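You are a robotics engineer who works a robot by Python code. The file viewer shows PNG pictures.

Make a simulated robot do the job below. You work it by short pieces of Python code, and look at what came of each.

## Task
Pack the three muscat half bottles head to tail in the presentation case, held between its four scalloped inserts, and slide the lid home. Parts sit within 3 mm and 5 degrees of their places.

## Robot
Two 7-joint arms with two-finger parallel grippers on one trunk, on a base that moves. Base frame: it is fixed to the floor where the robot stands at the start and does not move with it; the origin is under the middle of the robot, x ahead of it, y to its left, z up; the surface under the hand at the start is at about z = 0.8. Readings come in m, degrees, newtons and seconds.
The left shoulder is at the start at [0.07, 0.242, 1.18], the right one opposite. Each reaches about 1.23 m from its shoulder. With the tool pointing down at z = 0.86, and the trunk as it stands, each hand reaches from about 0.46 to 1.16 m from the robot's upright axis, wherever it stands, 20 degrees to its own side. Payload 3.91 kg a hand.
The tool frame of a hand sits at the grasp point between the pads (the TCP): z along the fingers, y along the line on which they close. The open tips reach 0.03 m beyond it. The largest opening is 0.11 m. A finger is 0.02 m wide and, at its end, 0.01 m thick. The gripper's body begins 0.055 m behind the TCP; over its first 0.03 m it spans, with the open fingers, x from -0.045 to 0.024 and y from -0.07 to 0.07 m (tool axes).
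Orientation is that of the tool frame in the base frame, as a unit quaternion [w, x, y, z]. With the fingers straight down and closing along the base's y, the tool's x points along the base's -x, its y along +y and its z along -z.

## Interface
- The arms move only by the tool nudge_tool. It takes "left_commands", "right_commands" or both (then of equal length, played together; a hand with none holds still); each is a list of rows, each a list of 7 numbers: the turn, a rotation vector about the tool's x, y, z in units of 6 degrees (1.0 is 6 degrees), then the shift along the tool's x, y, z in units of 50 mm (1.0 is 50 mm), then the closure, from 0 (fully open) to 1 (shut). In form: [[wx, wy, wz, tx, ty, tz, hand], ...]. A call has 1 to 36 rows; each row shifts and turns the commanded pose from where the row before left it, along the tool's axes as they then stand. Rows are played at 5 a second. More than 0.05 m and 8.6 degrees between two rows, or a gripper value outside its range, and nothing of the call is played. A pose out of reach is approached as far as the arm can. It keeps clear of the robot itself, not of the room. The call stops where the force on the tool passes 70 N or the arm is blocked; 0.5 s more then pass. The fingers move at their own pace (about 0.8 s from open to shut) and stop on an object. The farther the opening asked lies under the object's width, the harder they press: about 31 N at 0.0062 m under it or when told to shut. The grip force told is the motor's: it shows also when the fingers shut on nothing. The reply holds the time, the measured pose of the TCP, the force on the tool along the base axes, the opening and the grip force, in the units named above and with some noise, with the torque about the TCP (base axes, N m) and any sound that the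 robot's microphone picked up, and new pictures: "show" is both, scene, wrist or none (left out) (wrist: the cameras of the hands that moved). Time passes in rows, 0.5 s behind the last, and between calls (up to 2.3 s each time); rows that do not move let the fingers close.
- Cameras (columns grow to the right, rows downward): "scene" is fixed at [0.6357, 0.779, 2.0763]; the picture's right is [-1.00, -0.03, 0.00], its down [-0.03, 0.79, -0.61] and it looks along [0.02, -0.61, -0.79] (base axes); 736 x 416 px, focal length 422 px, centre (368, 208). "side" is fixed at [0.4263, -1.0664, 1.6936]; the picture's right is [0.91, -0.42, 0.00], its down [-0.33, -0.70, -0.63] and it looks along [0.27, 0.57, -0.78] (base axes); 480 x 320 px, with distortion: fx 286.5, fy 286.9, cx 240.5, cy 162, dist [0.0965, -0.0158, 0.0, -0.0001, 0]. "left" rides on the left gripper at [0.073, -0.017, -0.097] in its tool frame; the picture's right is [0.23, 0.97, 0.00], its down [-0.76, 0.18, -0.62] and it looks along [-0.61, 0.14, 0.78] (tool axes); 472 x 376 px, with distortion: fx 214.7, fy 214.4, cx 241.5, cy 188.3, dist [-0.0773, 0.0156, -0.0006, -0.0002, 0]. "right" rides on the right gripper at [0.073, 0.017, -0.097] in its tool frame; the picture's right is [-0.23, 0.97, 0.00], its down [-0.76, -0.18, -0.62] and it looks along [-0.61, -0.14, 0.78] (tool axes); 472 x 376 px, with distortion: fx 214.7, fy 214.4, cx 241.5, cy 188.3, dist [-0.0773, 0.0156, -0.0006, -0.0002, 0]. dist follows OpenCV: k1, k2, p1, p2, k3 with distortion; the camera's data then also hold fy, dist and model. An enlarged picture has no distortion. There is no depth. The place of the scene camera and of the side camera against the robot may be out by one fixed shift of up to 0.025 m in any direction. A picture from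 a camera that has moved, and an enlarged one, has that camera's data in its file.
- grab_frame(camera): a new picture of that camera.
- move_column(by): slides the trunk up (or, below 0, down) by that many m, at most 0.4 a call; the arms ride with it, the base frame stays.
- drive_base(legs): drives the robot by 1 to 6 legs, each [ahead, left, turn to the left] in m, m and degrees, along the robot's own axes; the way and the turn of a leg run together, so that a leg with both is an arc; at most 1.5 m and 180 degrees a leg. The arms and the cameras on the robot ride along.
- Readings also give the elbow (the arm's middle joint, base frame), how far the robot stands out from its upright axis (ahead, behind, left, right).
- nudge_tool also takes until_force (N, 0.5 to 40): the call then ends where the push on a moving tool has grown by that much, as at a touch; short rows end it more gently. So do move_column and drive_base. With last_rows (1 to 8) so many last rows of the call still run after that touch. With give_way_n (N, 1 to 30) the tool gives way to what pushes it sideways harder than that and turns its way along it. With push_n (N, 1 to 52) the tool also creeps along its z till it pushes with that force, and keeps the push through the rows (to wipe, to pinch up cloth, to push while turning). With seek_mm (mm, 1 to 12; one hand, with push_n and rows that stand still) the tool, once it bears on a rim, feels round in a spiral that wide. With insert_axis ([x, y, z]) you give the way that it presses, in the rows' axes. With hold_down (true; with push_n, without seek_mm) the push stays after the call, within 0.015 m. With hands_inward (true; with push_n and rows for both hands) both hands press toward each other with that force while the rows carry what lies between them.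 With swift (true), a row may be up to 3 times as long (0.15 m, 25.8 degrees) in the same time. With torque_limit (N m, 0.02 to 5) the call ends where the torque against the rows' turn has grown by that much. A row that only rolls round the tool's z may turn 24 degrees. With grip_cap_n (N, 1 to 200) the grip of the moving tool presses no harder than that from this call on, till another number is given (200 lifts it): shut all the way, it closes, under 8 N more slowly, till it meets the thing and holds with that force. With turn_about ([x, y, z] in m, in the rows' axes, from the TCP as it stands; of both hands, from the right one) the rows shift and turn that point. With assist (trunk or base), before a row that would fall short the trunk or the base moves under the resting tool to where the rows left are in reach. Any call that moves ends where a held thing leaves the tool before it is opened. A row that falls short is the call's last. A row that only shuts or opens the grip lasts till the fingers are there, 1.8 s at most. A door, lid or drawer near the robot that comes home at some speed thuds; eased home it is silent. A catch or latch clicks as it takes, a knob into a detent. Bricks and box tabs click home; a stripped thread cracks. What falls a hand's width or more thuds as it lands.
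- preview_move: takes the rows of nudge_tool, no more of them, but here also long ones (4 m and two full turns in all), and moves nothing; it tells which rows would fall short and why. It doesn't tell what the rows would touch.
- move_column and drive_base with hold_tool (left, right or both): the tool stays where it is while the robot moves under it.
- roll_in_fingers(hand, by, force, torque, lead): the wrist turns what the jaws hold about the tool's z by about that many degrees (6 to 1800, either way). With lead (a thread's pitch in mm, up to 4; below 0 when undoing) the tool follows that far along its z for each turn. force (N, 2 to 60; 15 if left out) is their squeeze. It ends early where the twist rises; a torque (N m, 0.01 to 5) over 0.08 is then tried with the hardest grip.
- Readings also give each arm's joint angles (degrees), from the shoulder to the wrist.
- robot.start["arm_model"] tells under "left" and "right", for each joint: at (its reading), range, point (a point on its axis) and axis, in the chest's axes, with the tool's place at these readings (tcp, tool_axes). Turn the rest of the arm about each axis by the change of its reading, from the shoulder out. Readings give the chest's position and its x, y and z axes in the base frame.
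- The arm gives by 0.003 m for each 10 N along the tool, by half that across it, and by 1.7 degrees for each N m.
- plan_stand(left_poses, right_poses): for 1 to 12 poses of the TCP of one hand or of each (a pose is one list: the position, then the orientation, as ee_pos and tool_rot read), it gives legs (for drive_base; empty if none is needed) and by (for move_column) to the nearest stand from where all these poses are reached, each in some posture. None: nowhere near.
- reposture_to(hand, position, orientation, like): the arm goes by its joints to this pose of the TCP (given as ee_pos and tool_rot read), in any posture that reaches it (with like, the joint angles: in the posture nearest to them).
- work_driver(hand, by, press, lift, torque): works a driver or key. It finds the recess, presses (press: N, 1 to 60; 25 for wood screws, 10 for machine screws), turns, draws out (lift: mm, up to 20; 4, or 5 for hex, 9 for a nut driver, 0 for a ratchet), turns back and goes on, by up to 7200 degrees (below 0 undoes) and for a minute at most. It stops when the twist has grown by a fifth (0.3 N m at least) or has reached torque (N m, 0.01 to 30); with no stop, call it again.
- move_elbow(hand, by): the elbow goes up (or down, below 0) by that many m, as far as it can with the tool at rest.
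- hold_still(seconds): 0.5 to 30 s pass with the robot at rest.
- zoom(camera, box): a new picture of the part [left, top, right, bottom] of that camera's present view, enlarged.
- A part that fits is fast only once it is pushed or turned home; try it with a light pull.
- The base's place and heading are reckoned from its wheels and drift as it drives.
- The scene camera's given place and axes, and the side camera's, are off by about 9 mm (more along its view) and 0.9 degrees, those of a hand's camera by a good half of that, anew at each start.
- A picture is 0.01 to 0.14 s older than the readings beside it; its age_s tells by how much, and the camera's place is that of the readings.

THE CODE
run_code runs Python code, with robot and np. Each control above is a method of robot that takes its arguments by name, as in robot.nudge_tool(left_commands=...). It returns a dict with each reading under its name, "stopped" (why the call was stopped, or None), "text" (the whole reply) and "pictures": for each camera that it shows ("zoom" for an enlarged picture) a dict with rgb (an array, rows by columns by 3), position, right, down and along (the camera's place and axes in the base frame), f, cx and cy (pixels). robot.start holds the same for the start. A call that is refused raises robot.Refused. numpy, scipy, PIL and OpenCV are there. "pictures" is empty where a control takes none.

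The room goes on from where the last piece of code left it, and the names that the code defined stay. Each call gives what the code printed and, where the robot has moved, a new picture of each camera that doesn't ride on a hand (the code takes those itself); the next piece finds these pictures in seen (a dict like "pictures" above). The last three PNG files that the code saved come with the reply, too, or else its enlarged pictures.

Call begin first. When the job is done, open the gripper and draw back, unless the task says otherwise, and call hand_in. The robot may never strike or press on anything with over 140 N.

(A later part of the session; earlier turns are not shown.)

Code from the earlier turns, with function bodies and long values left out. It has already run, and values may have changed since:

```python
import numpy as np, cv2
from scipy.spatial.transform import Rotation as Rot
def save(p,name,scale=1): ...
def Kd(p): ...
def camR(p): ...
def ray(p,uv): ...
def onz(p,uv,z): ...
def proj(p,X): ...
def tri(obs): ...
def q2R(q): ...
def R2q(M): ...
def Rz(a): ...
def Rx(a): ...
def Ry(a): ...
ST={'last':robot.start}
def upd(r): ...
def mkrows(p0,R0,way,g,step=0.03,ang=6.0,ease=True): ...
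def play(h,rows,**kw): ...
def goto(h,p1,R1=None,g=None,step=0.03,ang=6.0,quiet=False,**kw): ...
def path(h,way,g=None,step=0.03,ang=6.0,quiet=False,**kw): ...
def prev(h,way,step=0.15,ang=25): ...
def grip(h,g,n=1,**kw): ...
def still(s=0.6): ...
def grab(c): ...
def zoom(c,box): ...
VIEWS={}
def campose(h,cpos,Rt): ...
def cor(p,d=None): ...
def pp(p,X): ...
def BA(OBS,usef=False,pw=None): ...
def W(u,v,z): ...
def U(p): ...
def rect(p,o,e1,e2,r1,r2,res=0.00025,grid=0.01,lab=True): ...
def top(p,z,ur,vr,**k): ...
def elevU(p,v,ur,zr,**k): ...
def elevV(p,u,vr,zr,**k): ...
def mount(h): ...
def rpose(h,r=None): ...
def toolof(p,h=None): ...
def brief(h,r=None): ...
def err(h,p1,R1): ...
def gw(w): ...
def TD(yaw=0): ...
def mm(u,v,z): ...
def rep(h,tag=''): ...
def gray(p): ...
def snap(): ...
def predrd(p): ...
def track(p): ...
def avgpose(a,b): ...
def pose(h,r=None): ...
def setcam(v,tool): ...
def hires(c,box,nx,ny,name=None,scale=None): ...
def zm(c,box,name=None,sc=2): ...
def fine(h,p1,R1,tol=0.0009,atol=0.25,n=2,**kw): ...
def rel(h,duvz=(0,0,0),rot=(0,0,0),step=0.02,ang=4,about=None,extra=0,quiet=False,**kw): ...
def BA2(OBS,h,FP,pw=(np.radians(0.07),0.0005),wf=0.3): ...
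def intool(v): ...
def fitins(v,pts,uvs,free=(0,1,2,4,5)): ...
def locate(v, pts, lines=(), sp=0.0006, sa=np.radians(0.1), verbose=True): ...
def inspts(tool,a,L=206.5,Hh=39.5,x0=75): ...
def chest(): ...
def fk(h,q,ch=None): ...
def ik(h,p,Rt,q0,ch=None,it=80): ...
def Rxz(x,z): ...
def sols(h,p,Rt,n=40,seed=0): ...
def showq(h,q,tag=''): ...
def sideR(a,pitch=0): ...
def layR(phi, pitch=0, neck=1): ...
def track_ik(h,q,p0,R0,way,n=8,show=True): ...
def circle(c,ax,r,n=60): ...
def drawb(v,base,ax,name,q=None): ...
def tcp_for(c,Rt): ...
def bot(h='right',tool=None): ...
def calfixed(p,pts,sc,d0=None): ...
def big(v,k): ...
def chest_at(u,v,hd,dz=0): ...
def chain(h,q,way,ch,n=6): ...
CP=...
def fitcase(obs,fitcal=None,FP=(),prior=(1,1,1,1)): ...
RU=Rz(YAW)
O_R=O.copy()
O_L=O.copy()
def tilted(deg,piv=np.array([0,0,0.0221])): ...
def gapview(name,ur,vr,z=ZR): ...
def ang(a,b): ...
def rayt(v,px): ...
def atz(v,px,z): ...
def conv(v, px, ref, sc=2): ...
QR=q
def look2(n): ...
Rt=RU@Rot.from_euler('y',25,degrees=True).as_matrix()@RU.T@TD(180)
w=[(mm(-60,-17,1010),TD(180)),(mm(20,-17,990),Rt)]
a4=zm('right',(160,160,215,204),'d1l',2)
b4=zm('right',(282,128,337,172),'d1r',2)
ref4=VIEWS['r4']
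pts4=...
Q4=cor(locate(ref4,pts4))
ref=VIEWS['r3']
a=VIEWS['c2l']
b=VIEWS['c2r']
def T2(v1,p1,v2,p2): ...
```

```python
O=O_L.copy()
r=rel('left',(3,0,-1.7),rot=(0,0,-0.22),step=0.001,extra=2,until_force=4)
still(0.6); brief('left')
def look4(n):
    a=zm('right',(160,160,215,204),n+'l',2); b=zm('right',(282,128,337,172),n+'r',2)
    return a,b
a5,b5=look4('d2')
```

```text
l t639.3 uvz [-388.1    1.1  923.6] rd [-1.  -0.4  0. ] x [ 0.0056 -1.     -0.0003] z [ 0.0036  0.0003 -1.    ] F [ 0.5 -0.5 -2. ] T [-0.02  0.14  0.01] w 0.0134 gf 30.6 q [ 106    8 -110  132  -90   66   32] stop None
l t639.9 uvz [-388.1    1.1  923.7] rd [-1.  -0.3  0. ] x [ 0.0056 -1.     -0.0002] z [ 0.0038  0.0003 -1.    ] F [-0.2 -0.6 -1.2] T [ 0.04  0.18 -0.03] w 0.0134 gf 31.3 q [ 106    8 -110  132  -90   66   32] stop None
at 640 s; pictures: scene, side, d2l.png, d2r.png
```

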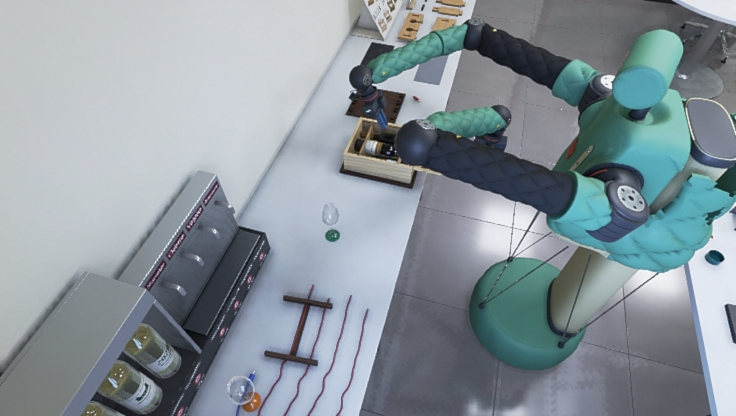

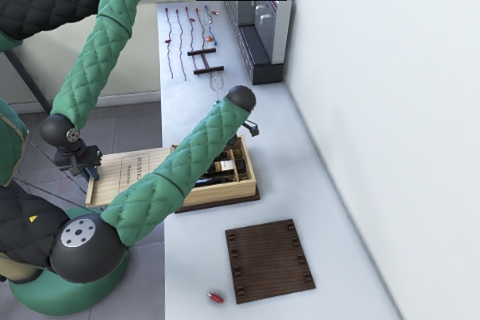

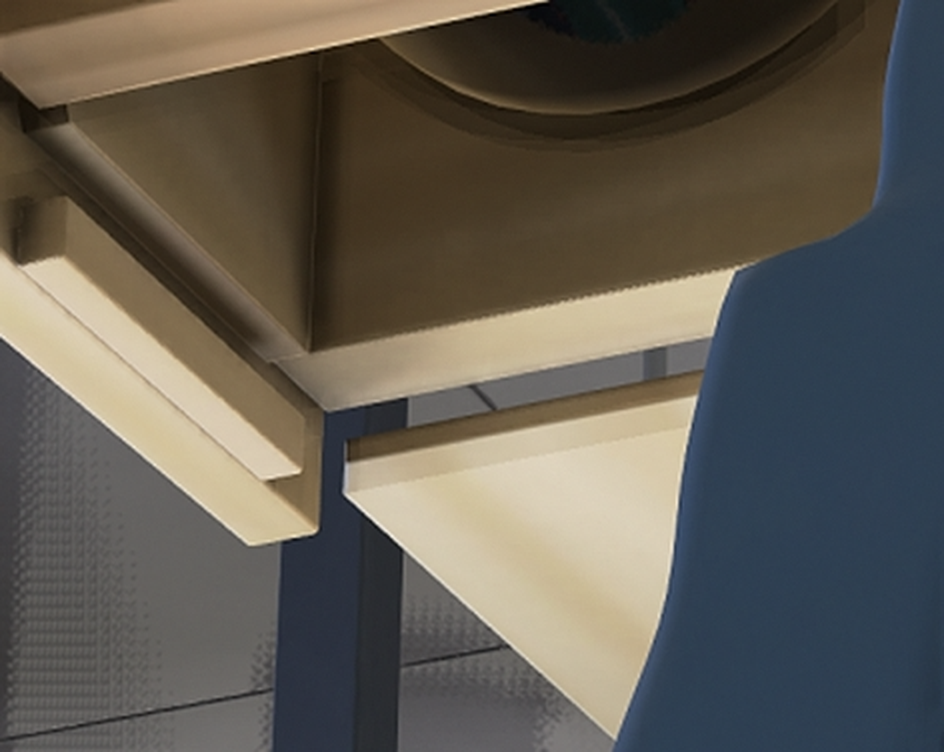

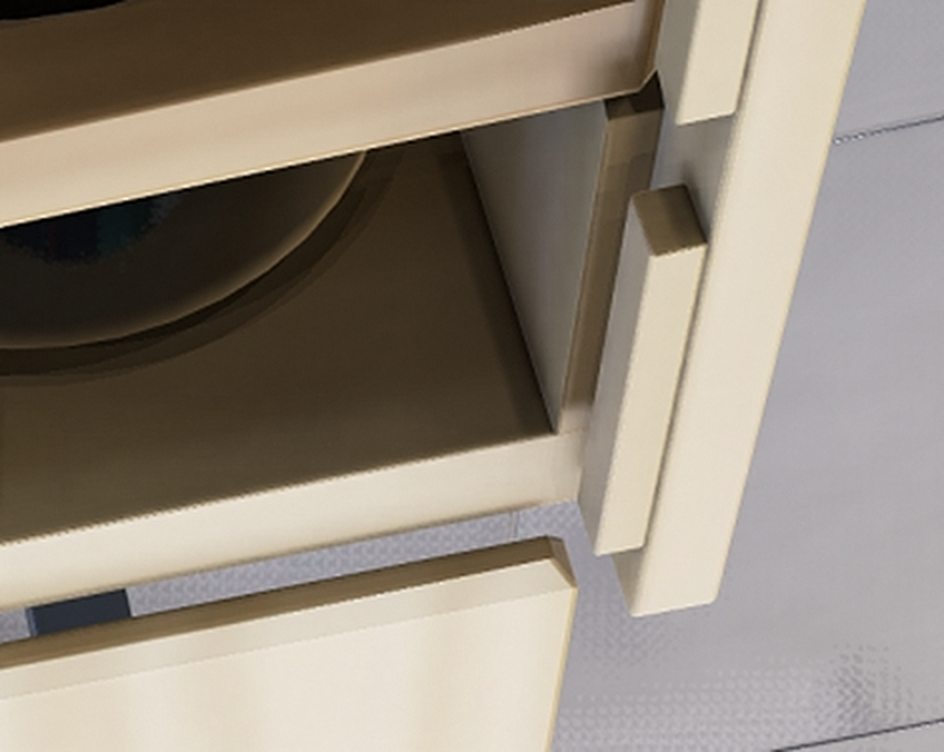

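```python
def nose(a,pl,b,pr,dl=(0,0),dr=(0,0)):
    global O
    O=O_R.copy()
    for z in (889.5,890.5,891.5,892.5):
        L=U(onz(Q4,conv(a,np.array(pl)-dl,ref4),z/1e3))*1e3; R_=U(onz(Q4,conv(b,np.array(pr)-dr,ref4),z/1e3))*1e3
        print(z,L.round(1),R_.round(1),'w',round(L[1]-R_[1],2),'c',round((L[1]+R_[1])/2,2))
    O=O_L.copy()
nose(a4,(365,528),b4,(586,626))
nose(a5,(343,494),b5,(576,587),(0,-1.5),(0,-1.5))
```

```text
889.5 [-149.2  107.1  889.5] [-148.6 -103.9  889.5] w 210.93 c 1.6
890.5 [-147.4  106.2  890.5] [-146.8 -103.4  890.5] w 209.61 c 1.37
891.5 [-145.7  105.3  891.5] [-145.1 -103.   891.5] w 208.29 c 1.13
892.5 [-143.9  104.4  892.5] [-143.3 -102.6  892.5] w 206.97 c 0.89
889.5 [-142.5  105.9  889.5] [-141.9 -102.4  889.5] w 208.32 c 1.78
890.5 [-140.8  105.1  890.5] [-140.2 -102.   890.5] w 207.02 c 1.54
891.5 [-139.1  104.2  891.5] [-138.5 -101.6  891.5] w 205.71 c 1.3
892.5 [-137.4  103.3  892.5] [-136.8 -101.1  892.5] w 204.4 c 1.07
at 640 s; pictures: none, as the robot has not moved
```

```python
r=rel('left',(0,-0.5,0),rot=(0,0,-0.25),step=0.001,extra=3)
still(0.6); brief('left')
a5,b5=look4('d3')
```

```text
l t640.8 uvz [-388.    -0.7  924.7] rd [-1.2  0.4 -0.9] x [ 0.0055 -1.      0.0005] z [ 0.0049 -0.0005 -1.    ] F [-0.1 -0.2 -2.1] T [0.02 0.18 0.  ] w 0.0134 gf 30.8 q [ 106    8 -110  132  -90   66   32] stop None
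l t641.4 uvz [-388.    -0.7  924.7] rd [-1.2  0.5 -0.9] x [ 0.0055 -1.      0.0005] z [ 0.0049 -0.0005 -1.    ] F [ 0.6  0.2 -1.3] T [0.02 0.15 0.02] w 0.0134 gf 30.8 q [ 106    8 -110  132  -90   66   32] stop None
at 641 s; pictures: scene, side, d3l.png, d3r.png
```

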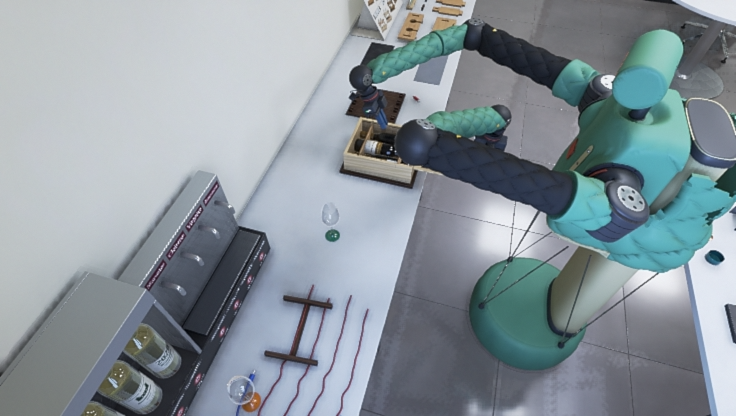

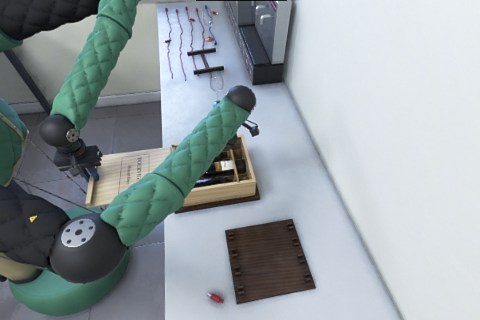

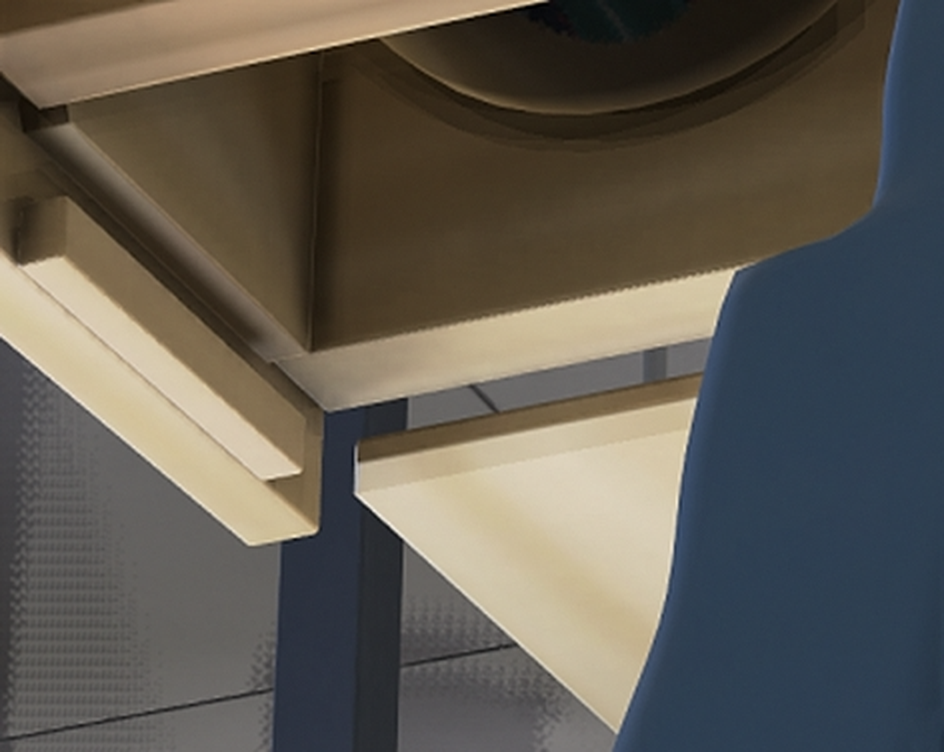

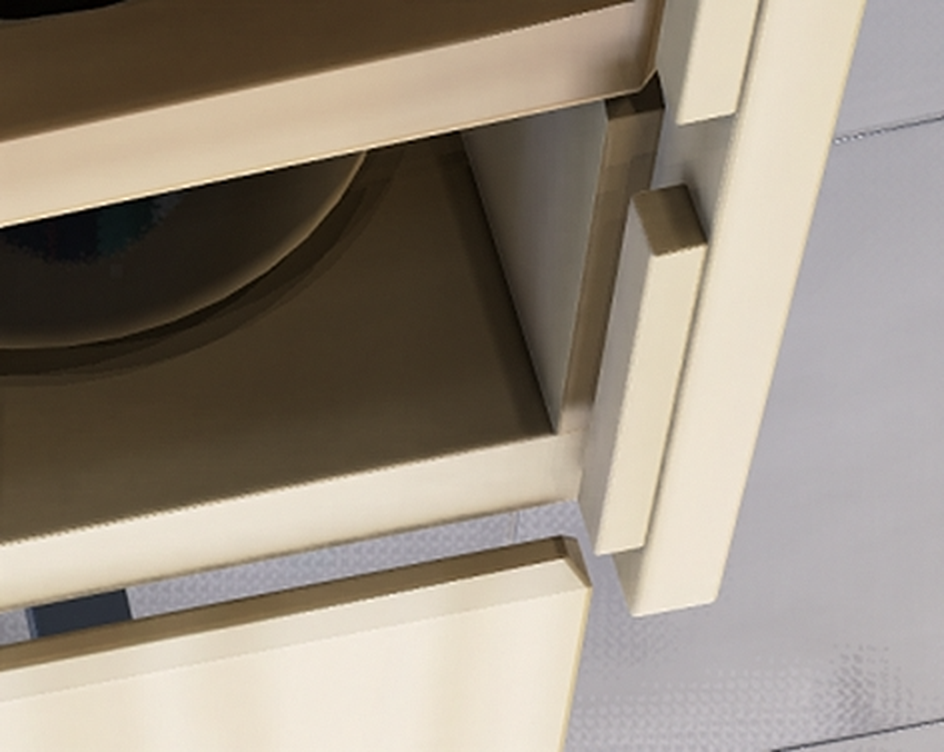

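```python
nose(a5,(355,494),b5,(590,587),(0,-1.5),(0,-1.5))
r=rel('left',(24,0,-0.3),step=0.0015,extra=2,until_force=5)
still(0.8); brief('left'); print(ST['last']['left_mean force'])
a5,b5=look4('d4')
```

```text
889.5 [-142.9  105.   889.5] [-142.4 -103.6  889.5] w 208.55 c 0.69
890.5 [-141.2  104.1  890.5] [-140.7 -103.2  890.5] w 207.24 c 0.46
891.5 [-139.5  103.2  891.5] [-139.  -102.7  891.5] w 205.93 c 0.23
892.5 [-137.8  102.3  892.5] [-137.3 -102.3  892.5] w 204.63 c -0.01
l t645.6 uvz [-364.8   -1.3  924.6] rd [ 0.6 -0.1 -0.4] x [ 0.0059 -1.     -0.    ] z [ 0.0039  0.     -1.    ] F [-0.4  0.3 -1.6] T [0.01 0.14 0.  ] w 0.0134 gf 31.0 q [ 106    9 -111  130  -89   66   29] stop None
l t646.4 uvz [-364.8   -1.3  924.6] rd [ 0.6 -0.1 -0.4] x [ 0.006 -1.    -0.   ] z [ 0.0039  0.0001 -1.    ] F [-0.1  0.9 -1.9] T [-0.01  0.15  0.  ] w 0.0134 gf 31.6 q [ 106    9 -111  130  -89   66   29] stop None
[-0.21, 0.0, -1.56]
at 646 s; pictures: scene, side, d4l.png, d4r.png
```

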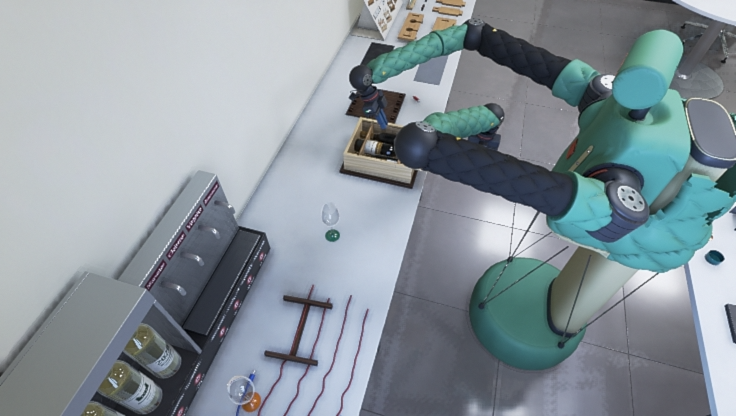

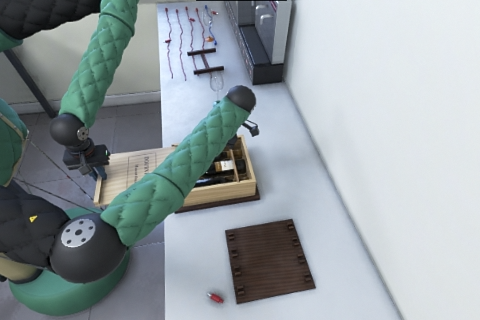

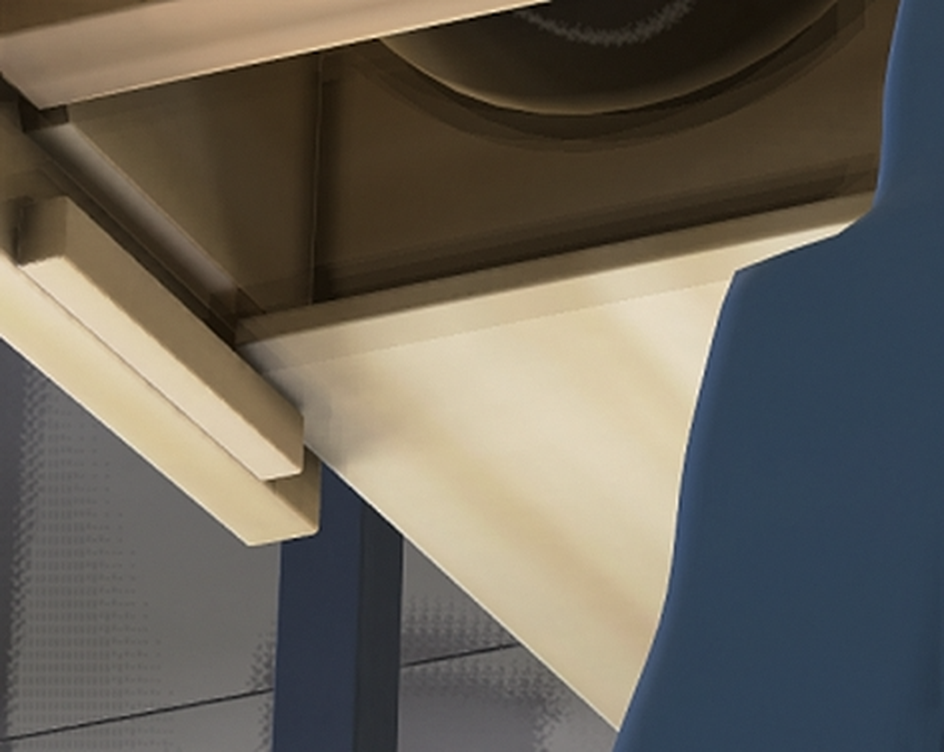

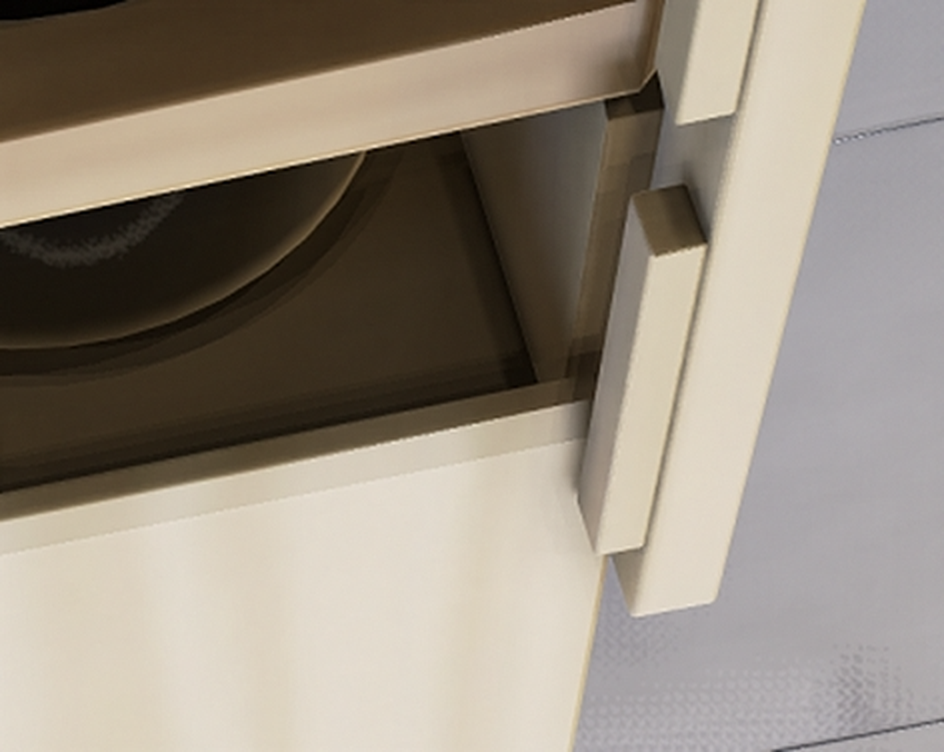

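```python
r=rel('left',(65,0.6,-0.4),step=0.003,extra=2,until_force=5)
still(0.8); brief('left'); print(ST['last']['left_mean force'])
v=hires('right',(100,40,390,240),4,2,'r5')
```

```text
l t651.6 uvz [-299.4   -0.3  924.1] rd [0.2 0.4 0.1] x [-0.0021 -1.     -0.0034] z [ 0.0071  0.0033 -1.    ] F [-0.2 -0.5 -2. ] T [-0.03  0.16 -0.05] w 0.0134 gf 31.1 q [ 106   11 -111  124  -87   67   19] stop None
l t652.4 uvz [-299.4   -0.3  924.1] rd [0.2 0.4 0.1] x [-0.0021 -1.     -0.0034] z [ 0.0069  0.0034 -1.    ] F [ 0.3 -0.7 -2.5] T [0.02 0.12 0.09] w 0.0134 gf 30.7 q [ 106   11 -111  124  -87   67   19] stop None
[0.1, 0.5, -1.44]
at 652 s; pictures: scene, side, r5.png
```

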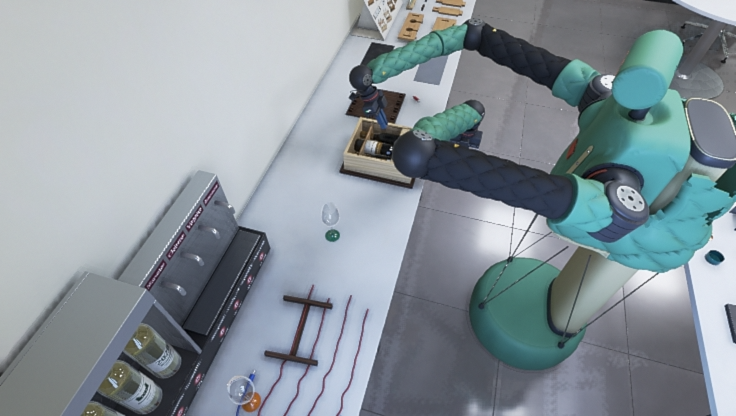

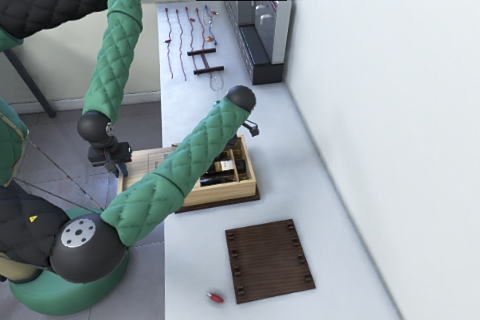

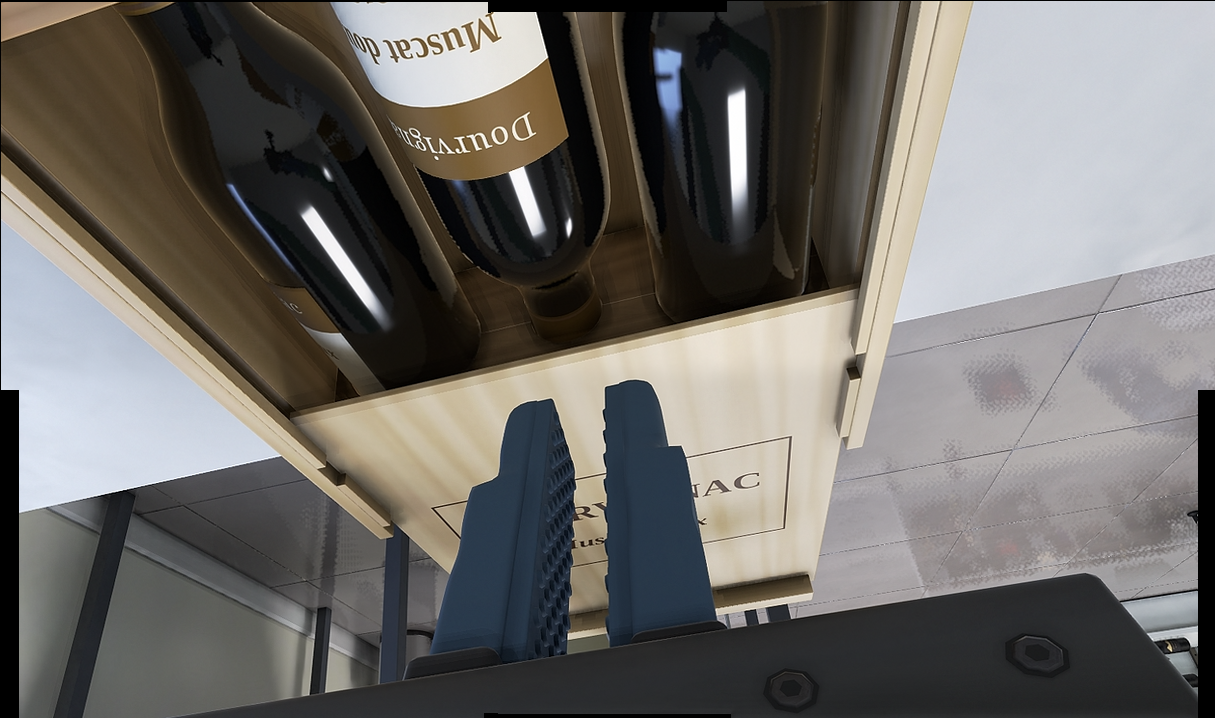

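```python
O=O_R.copy()
w=[(mm(70,-80,1040),TD(170)),(mm(150,-110,1010),TD(90))]
prev('right',w)
path('right',w,step=0.02,ang=6)
O=O_L.copy()
r=rel('left',(105,0,-0.3),step=0.004,extra=2,until_force=6)
still(0.8); brief('left'); print(ST['last']['left_mean force'])
v=hires('right',(100,20,472,260),3,2,'r6')
```

```text
6 rows: every row is in reach
r t657.0 uvz [ 151.5 -109.5 1010.1] rd [-0.9 -0.7 -0.2] x [-0.0031 -1.     -0.0007] z [ 0.0038  0.0007 -1.    ] F [-0.3  0.4 -0.8] T [ 0.01 -0.04  0.  ] w 0.01 gf 0.0 q [ 94  37 -93  77 -88  90 131] stop None
STOPPED: stopped in row 20 (left hand): the force on the tool changed by as much as was asked; the commanded pose now lies on the row's line, as far along as the tool got
l t661.5 uvz [-231.    -0.5  924.8] rd [ 0.6  0.4 -0.1] x [-0.0008 -1.     -0.0031] z [ 0.0046  0.0031 -1.    ] F [-1.   0.8 -0.3] T [ 0.06  0.14 -0.01] w 0.0134 gf 30.6 q [ 105   13 -111  117  -85   68   10] stop stopped in row 20 (left hand): the force on the tool changed by as much as was asked; the commanded pose now lies on the row's line, as far along as the tool got
l t662.3 uvz [-230.9   -0.4  924.8] rd [ 0.6  0.3 -0.2] x [-0.0011 -1.     -0.0031] z [ 0.0048  0.0031 -1.    ] F [ 0.5  0.3 -1.4] T [0.03 0.19 0.  ] w 0.0134 gf 30.5 q [ 105   13 -111  117  -85   68   10] stop None
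[0.12, 0.38, -1.68]
at 662 s; pictures: scene, side, r6.png
```

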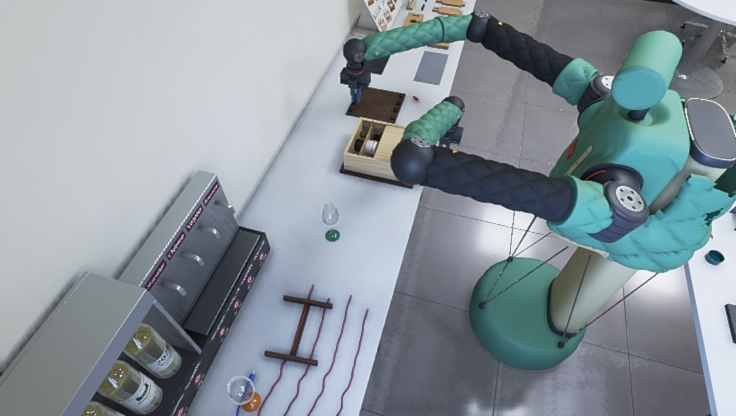

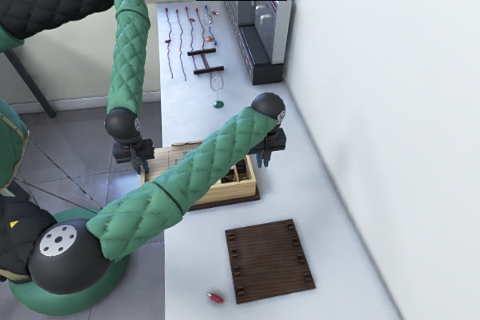

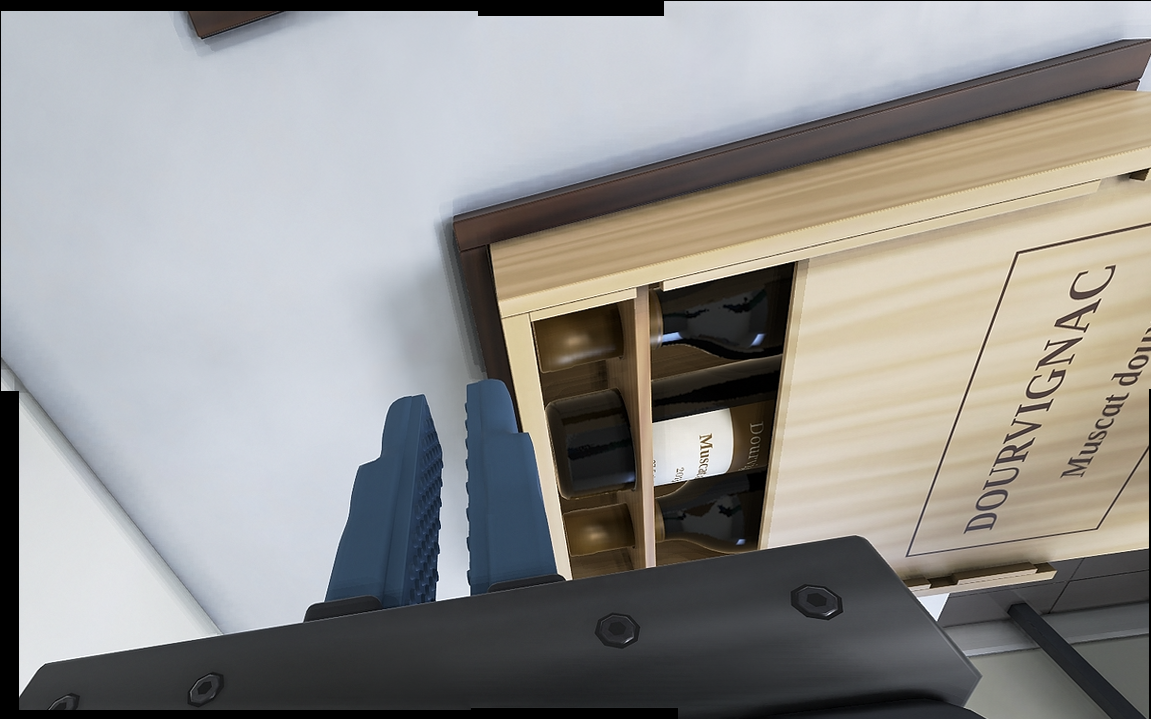

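```python
O=O_R.copy()
v=VIEWS['r6']
pts=[(CP['FR'],(502,315)),(CP['Re'],(636,299)),(CP['Rd'],(664,292)),(CP['NL'],(1056,579)),(CP['Rc'],(1099,192))]
for X,uv in pts: print(X,uv,pp(cor(v),mm(*X))[0].round(1))
O=O_L.copy()
v=hires('left',(0,0,330,260),3,2,'k12')
z=zm('scene',(335,110,430,190),'sc',2)
```

```text
(135, -110.7, 897.3) (502, 315) [496.9 299.6]
(83.2, -100.3, 897.3) (636, 299) [634.8 294.6]
(73.2, -100.3, 897.3) (664, 292) [661.6 288.4]
(-135, 110.7, 897.3) (1056, 579) [1051.6  576.1]
(-71.3, -100.3, 897.3) (1099, 192) [1095.4  188.2]
at 662 s; pictures: k12.png, sc.png
```

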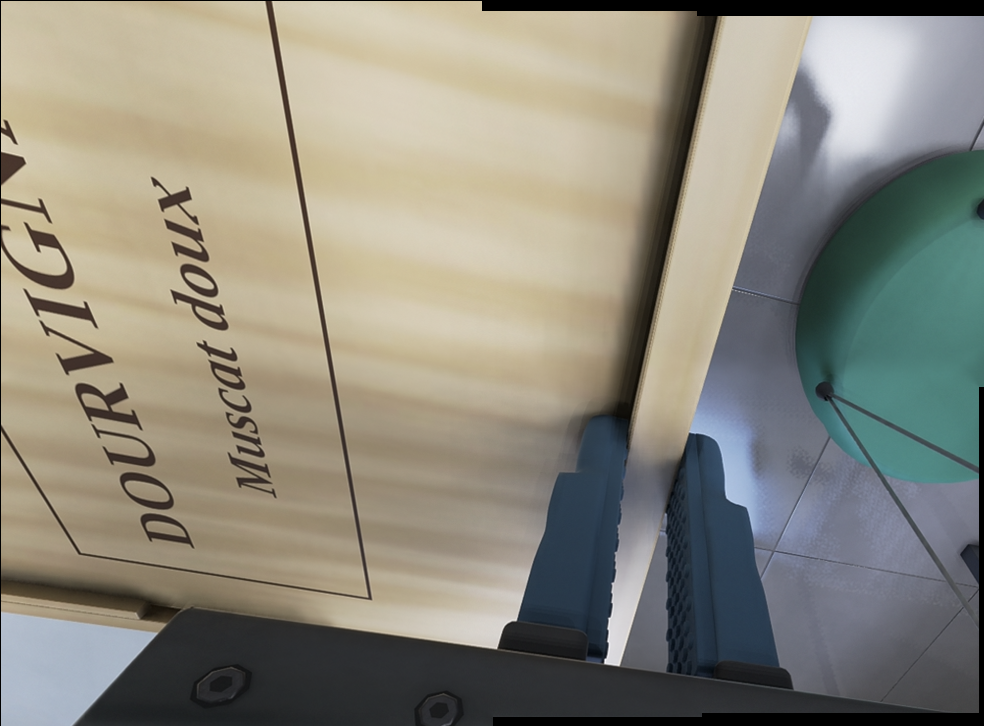

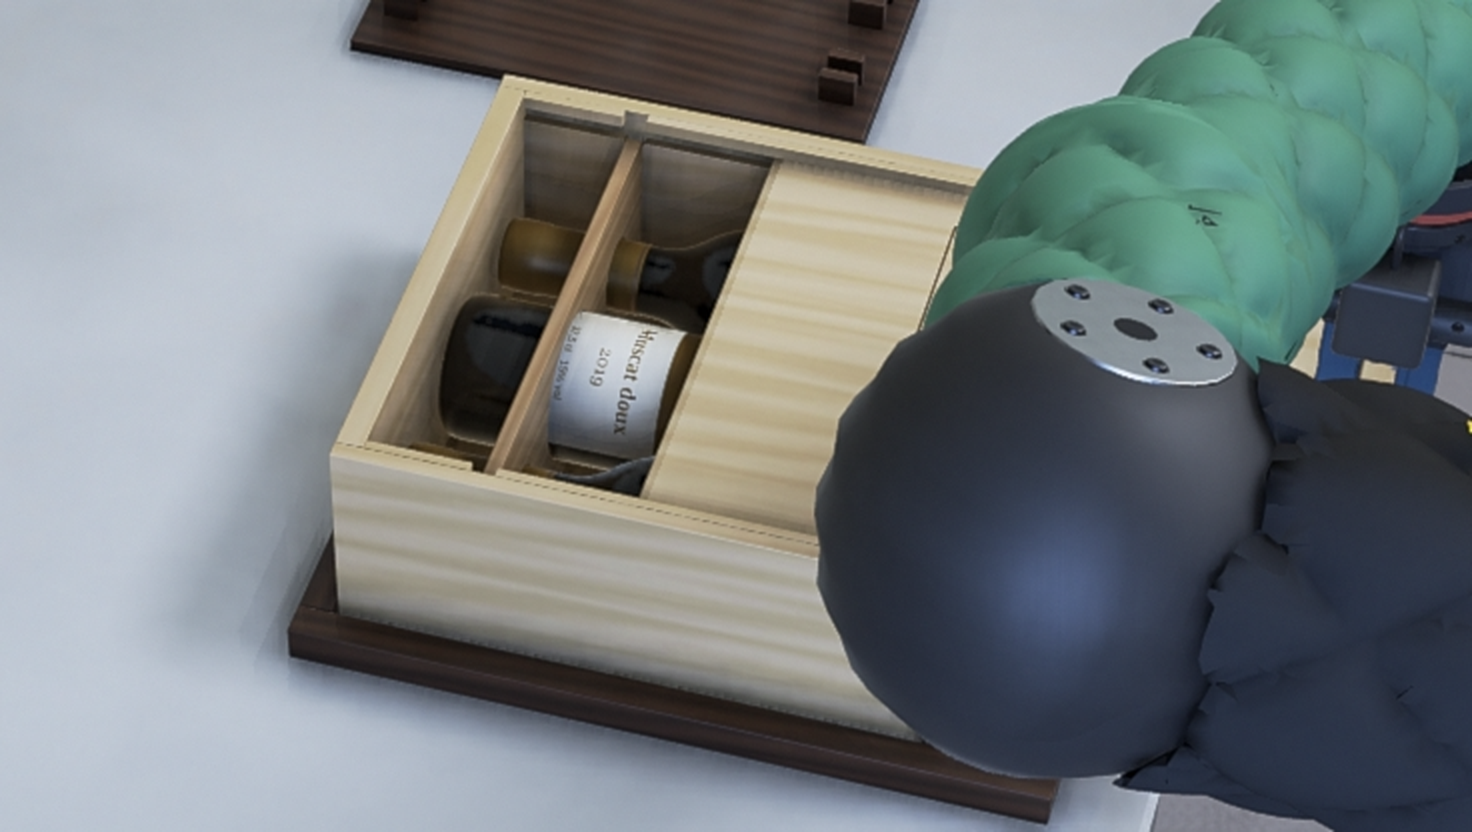

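```python
r=rel('left',(0,0,-2.0),step=0.001,extra=3)
still(0.8); print(ST['last']['left_mean force'])
r=rel('left',(40,0,0),step=0.003,extra=2,until_force=6)
still(0.8); brief('left'); print(ST['last']['left_mean force'])
v=hires('left',(0,0,330,260),3,2,'k13')
z=zm('right',(230,90,380,210),'fe',2)
```

```text
l t663.4 uvz [-231.2   -0.4  924.1] rd [-1.7  0.4 -0.3] x [-0.0015 -1.      0.0006] z [ 0.0079 -0.0006 -1.    ] F [ 0.4  0.2 -1.2] T [ 0.1  -0.04  0.  ] w 0.0134 gf 31.4 q [ 105   13 -111  117  -85   68   11] stop None
[-0.11, 0.0, -0.75]
l t667.8 uvz [-191.4   -0.6  922.6] rd [-0.7  0.2 -0.7] x [-0.0019 -1.      0.0043] z [ 0.0027 -0.0043 -1.    ] F [-0.4  0.9 -1.6] T [ 0.02  0.16 -0.02] w 0.0134 gf 30.6 q [ 104   14 -111  113  -84   68    5] stop None
l t668.6 uvz [-191.5   -0.4  922.7] rd [-0.7  0.3 -0.7] x [-0.0019 -1.      0.0042] z [ 0.0028 -0.0042 -1.    ] F [-0.   0.1 -2.1] T [-0.03  0.14  0.01] w 0.0134 gf 30.9 q [ 104   14 -111  113  -84   68    5] stop None
[0.01, 0.2, -1.37]
at 669 s; pictures: scene, side, k13.png, fe.png
```

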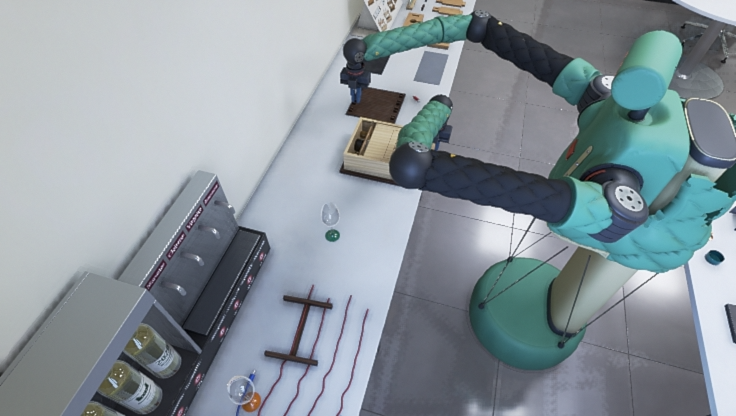

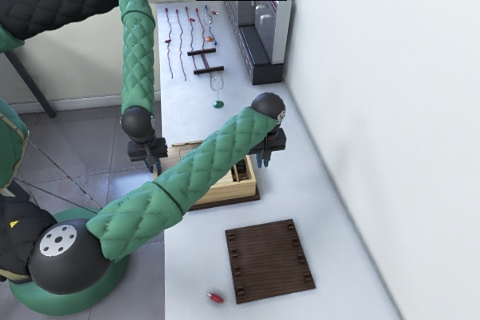

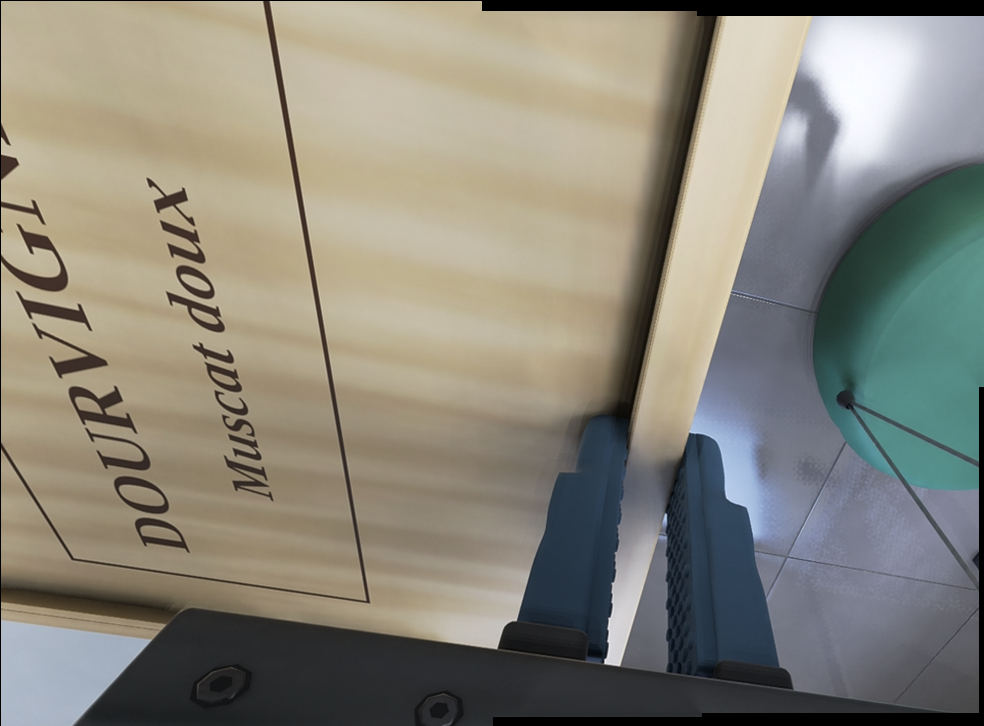

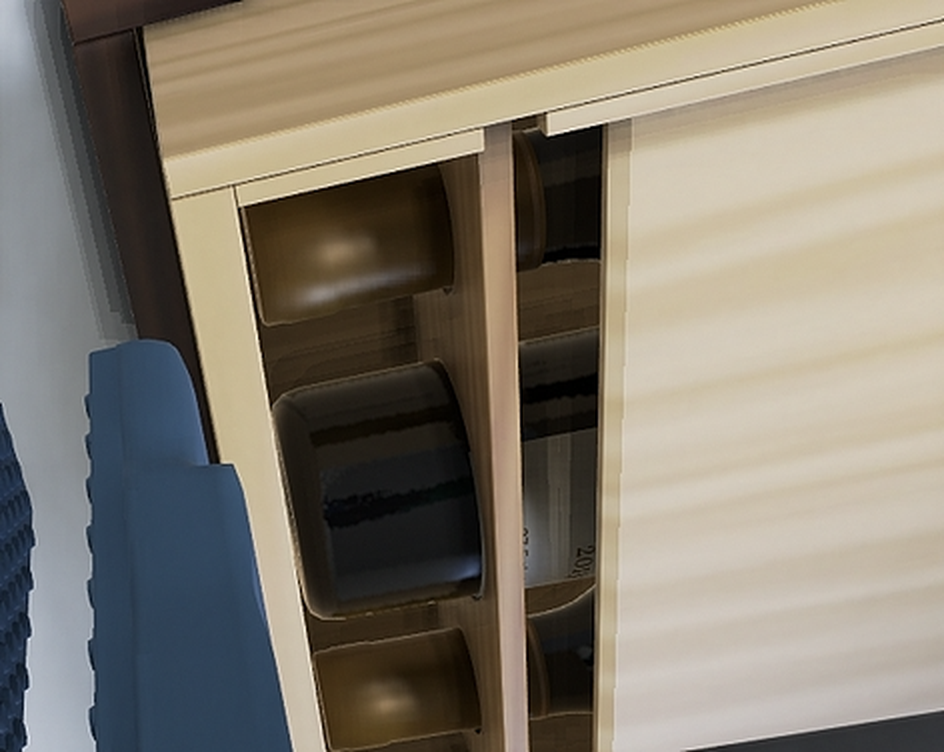

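```python
r=rel('left',(56,0,0),step=0.003,extra=2,until_force=6)
still(0.8); brief('left'); print(ST['last']['left_mean force'])
z=zm('right',(230,90,380,210),'fe',2)
```

```text
STOPPED: stopped in row 9 (left hand): the force on the tool changed by as much as was asked; the commanded pose now lies on the row's line, as far along as the tool got
l t670.8 uvz [-172.8   -0.1  923.2] rd [-1.   0.7  0.2] x [-0.0024 -1.      0.0048] z [ 0.0027 -0.0048 -1.    ] F [ 0.6 -0.  -1.2] T [-0.    0.17 -0.01] w 0.0134 gf 31.5 q [ 104   14 -111  111  -84   69    3] stop stopped in row 9 (left hand): the force on the tool changed by as much as was asked; the commanded pose now lies on the row's line, as far along as the tool got
l t671.6 uvz [-172.7    0.1  923.2] rd [-1.   0.7  0.1] x [-0.0025 -1.      0.0049] z [ 0.0025 -0.005  -1.    ] F [-0.1 -0.  -0.9] T [ 0.01  0.21 -0.06] w 0.0134 gf 30.6 q [ 104   14 -111  111  -84   69    3] stop None
[-0.06, -0.24, -1.38]
at 672 s; pictures: scene, side, fe.png
```

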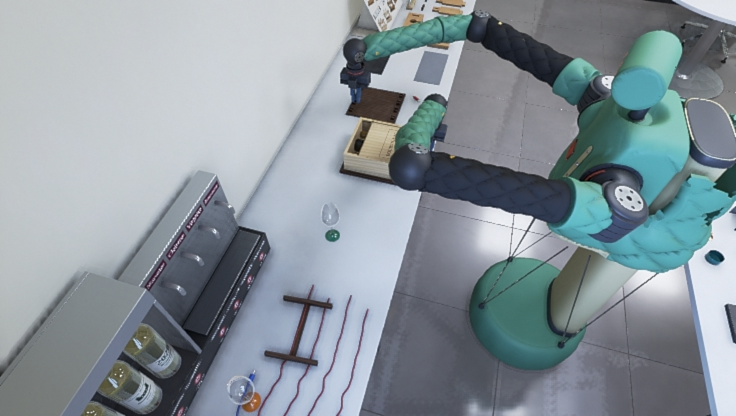

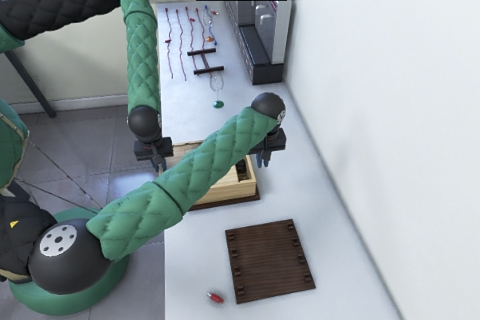

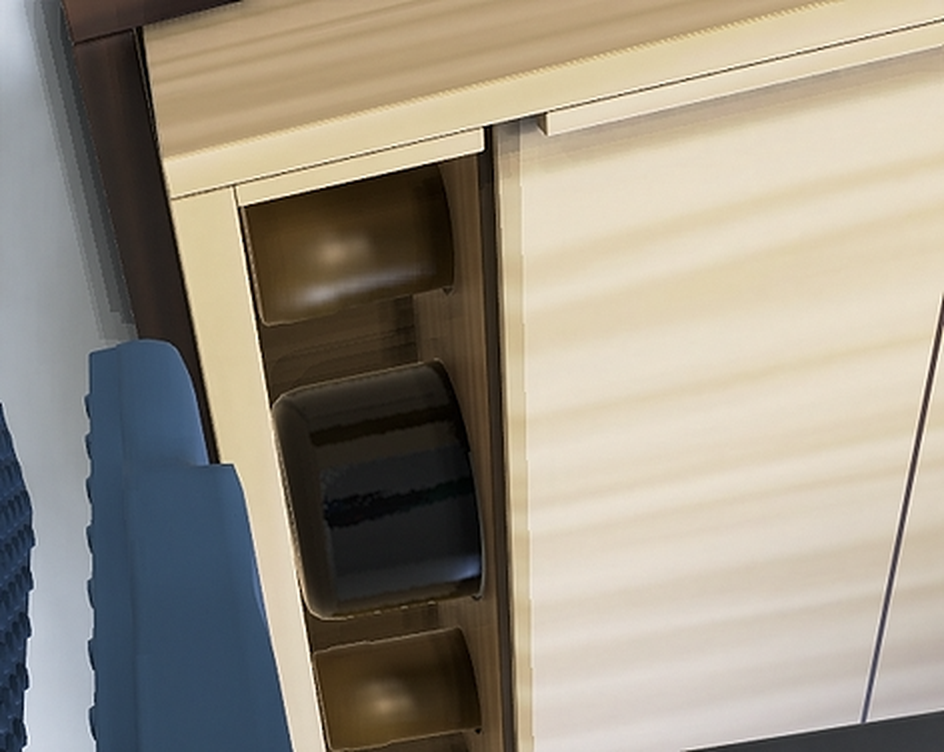

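```python
r=rel('left',(0,0,-0.5),rot=(0,0.3,0),step=0.001,extra=3)
still(0.8); brief('left'); print(ST['last']['left_mean force'])
r=rel('left',(14,0,0),step=0.0012,extra=2,until_force=8)
still(0.8); brief('left'); print(ST['last']['left_mean force'])
z=zm('right',(230,90,380,210),'fe',2)
```

```text
l t672.5 uvz [-172.8   -0.1  923. ] rd [-1.   0.7  0.2] x [-0.0019 -1.      0.0034] z [ 0.0009 -0.0034 -1.    ] F [-1.1 -0.5 -1.4] T [-0.08 -0.05 -0.1 ] w 0.0134 gf 30.8 q [ 104   14 -111  111  -84   69    3] stop None
l t673.3 uvz [-172.9   -0.1  923. ] rd [-1.   0.7  0.2] x [-0.0021 -1.      0.0034] z [ 0.0007 -0.0034 -1.    ] F [ 0.4 -0.1 -1.9] T [-0.    0.09 -0.07] w 0.0134 gf 31.0 q [ 104   14 -111  111  -84   69    3] stop None
[-0.06, 0.15, -0.97]
l t676.5 uvz [-157.9    0.4  922.7] rd [-0.9  0.2 -1. ] x [ 0.0007 -1.      0.0011] z [ 0.0008 -0.0011 -1.    ] F [-1.   6.1  0.1] T [-0.03  0.13  0.12] w 0.0134 gf 30.1 q [ 104   14 -111  109  -83   69    2] stop None
l t677.3 uvz [-157.9    0.4  922.7] rd [-0.9  0.2 -1. ] x [ 0.0013 -1.      0.0002] z [ 0.0008 -0.0002 -1.    ] F [-0.8  5.2  1.7] T [-0.16  0.09  0.02] w 0.0134 gf 31.5 q [ 104   14 -111  109  -83   69    2] stop None
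[-0.04, 5.15, 0.79]
at 677 s; pictures: scene, side, fe.png
```

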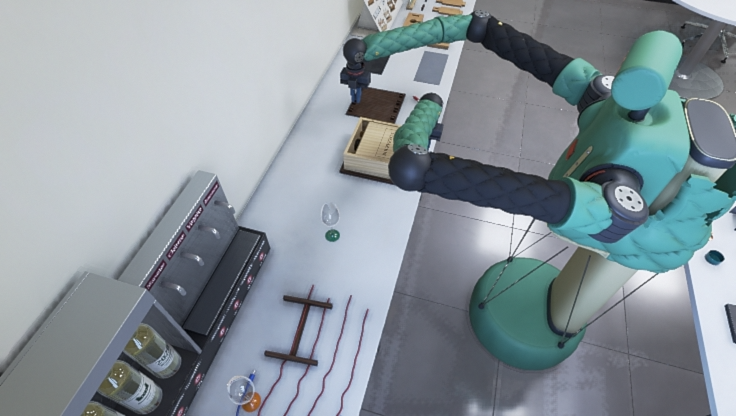

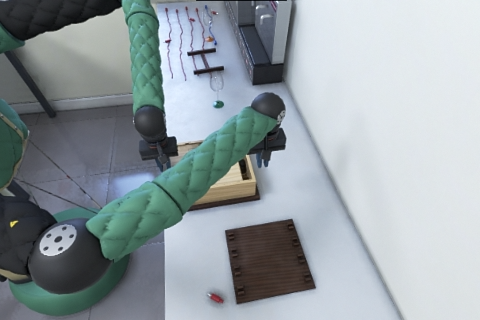

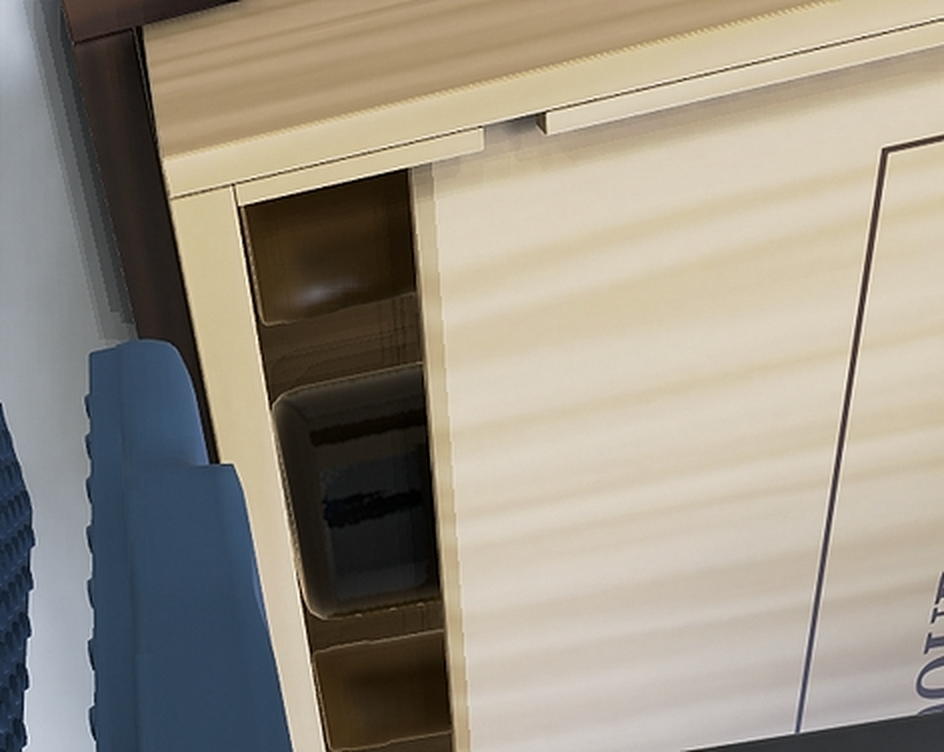

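```python
r=rel('left',(0,0.9,0.3),step=0.001,extra=3)
still(0.8); print((RU.T@np.array(ST['last']['left_mean force'])).round(1))
r=rel('left',(24,0,0),step=0.0015,extra=2,until_force=8)
still(0.8); brief('left'); print((RU.T@np.array(ST['last']['left_mean force'])).round(1))
z=zm('right',(230,90,380,210),'fe',2)
```

```text
l t678.2 uvz [-158.8    1.1  923.2] rd [-0.5 -0.4  0.2] x [-0.0024 -1.      0.0015] z [-0.0002 -0.0015 -1.    ] F [-0.6 -0.2 -1.6] T [0.03 0.14 0.01] w 0.0134 gf 31.5 q [ 104   14 -111  109  -83   69    1] stop None
[-0.3 -0.1 -1.4]
l t683.0 uvz [-133.3   -0.9  922.8] rd [-0.1 -0.1 -0.4] x [-0.0009 -1.      0.0009] z [-0.0008 -0.0009 -1.    ] F [-0.9  0.7 -0.7] T [0.01 0.11 0.02] w 0.0134 gf 31.0 q [ 103   14 -110  106  -83   70   -1] stop None
l t683.8 uvz [-133.3   -0.9  922.8] rd [-0.1 -0.1 -0.4] x [-0.0008 -1.      0.0009] z [-0.0004 -0.0009 -1.    ] F [-0.2  1.2 -1.3] T [-0.    0.01  0.04] w 0.0134 gf 30.7 q [ 103   14 -111  106  -83   70   -1] stop None
[-0.3  1.2 -1.3]
at 684 s; pictures: scene, side, fe.png
```

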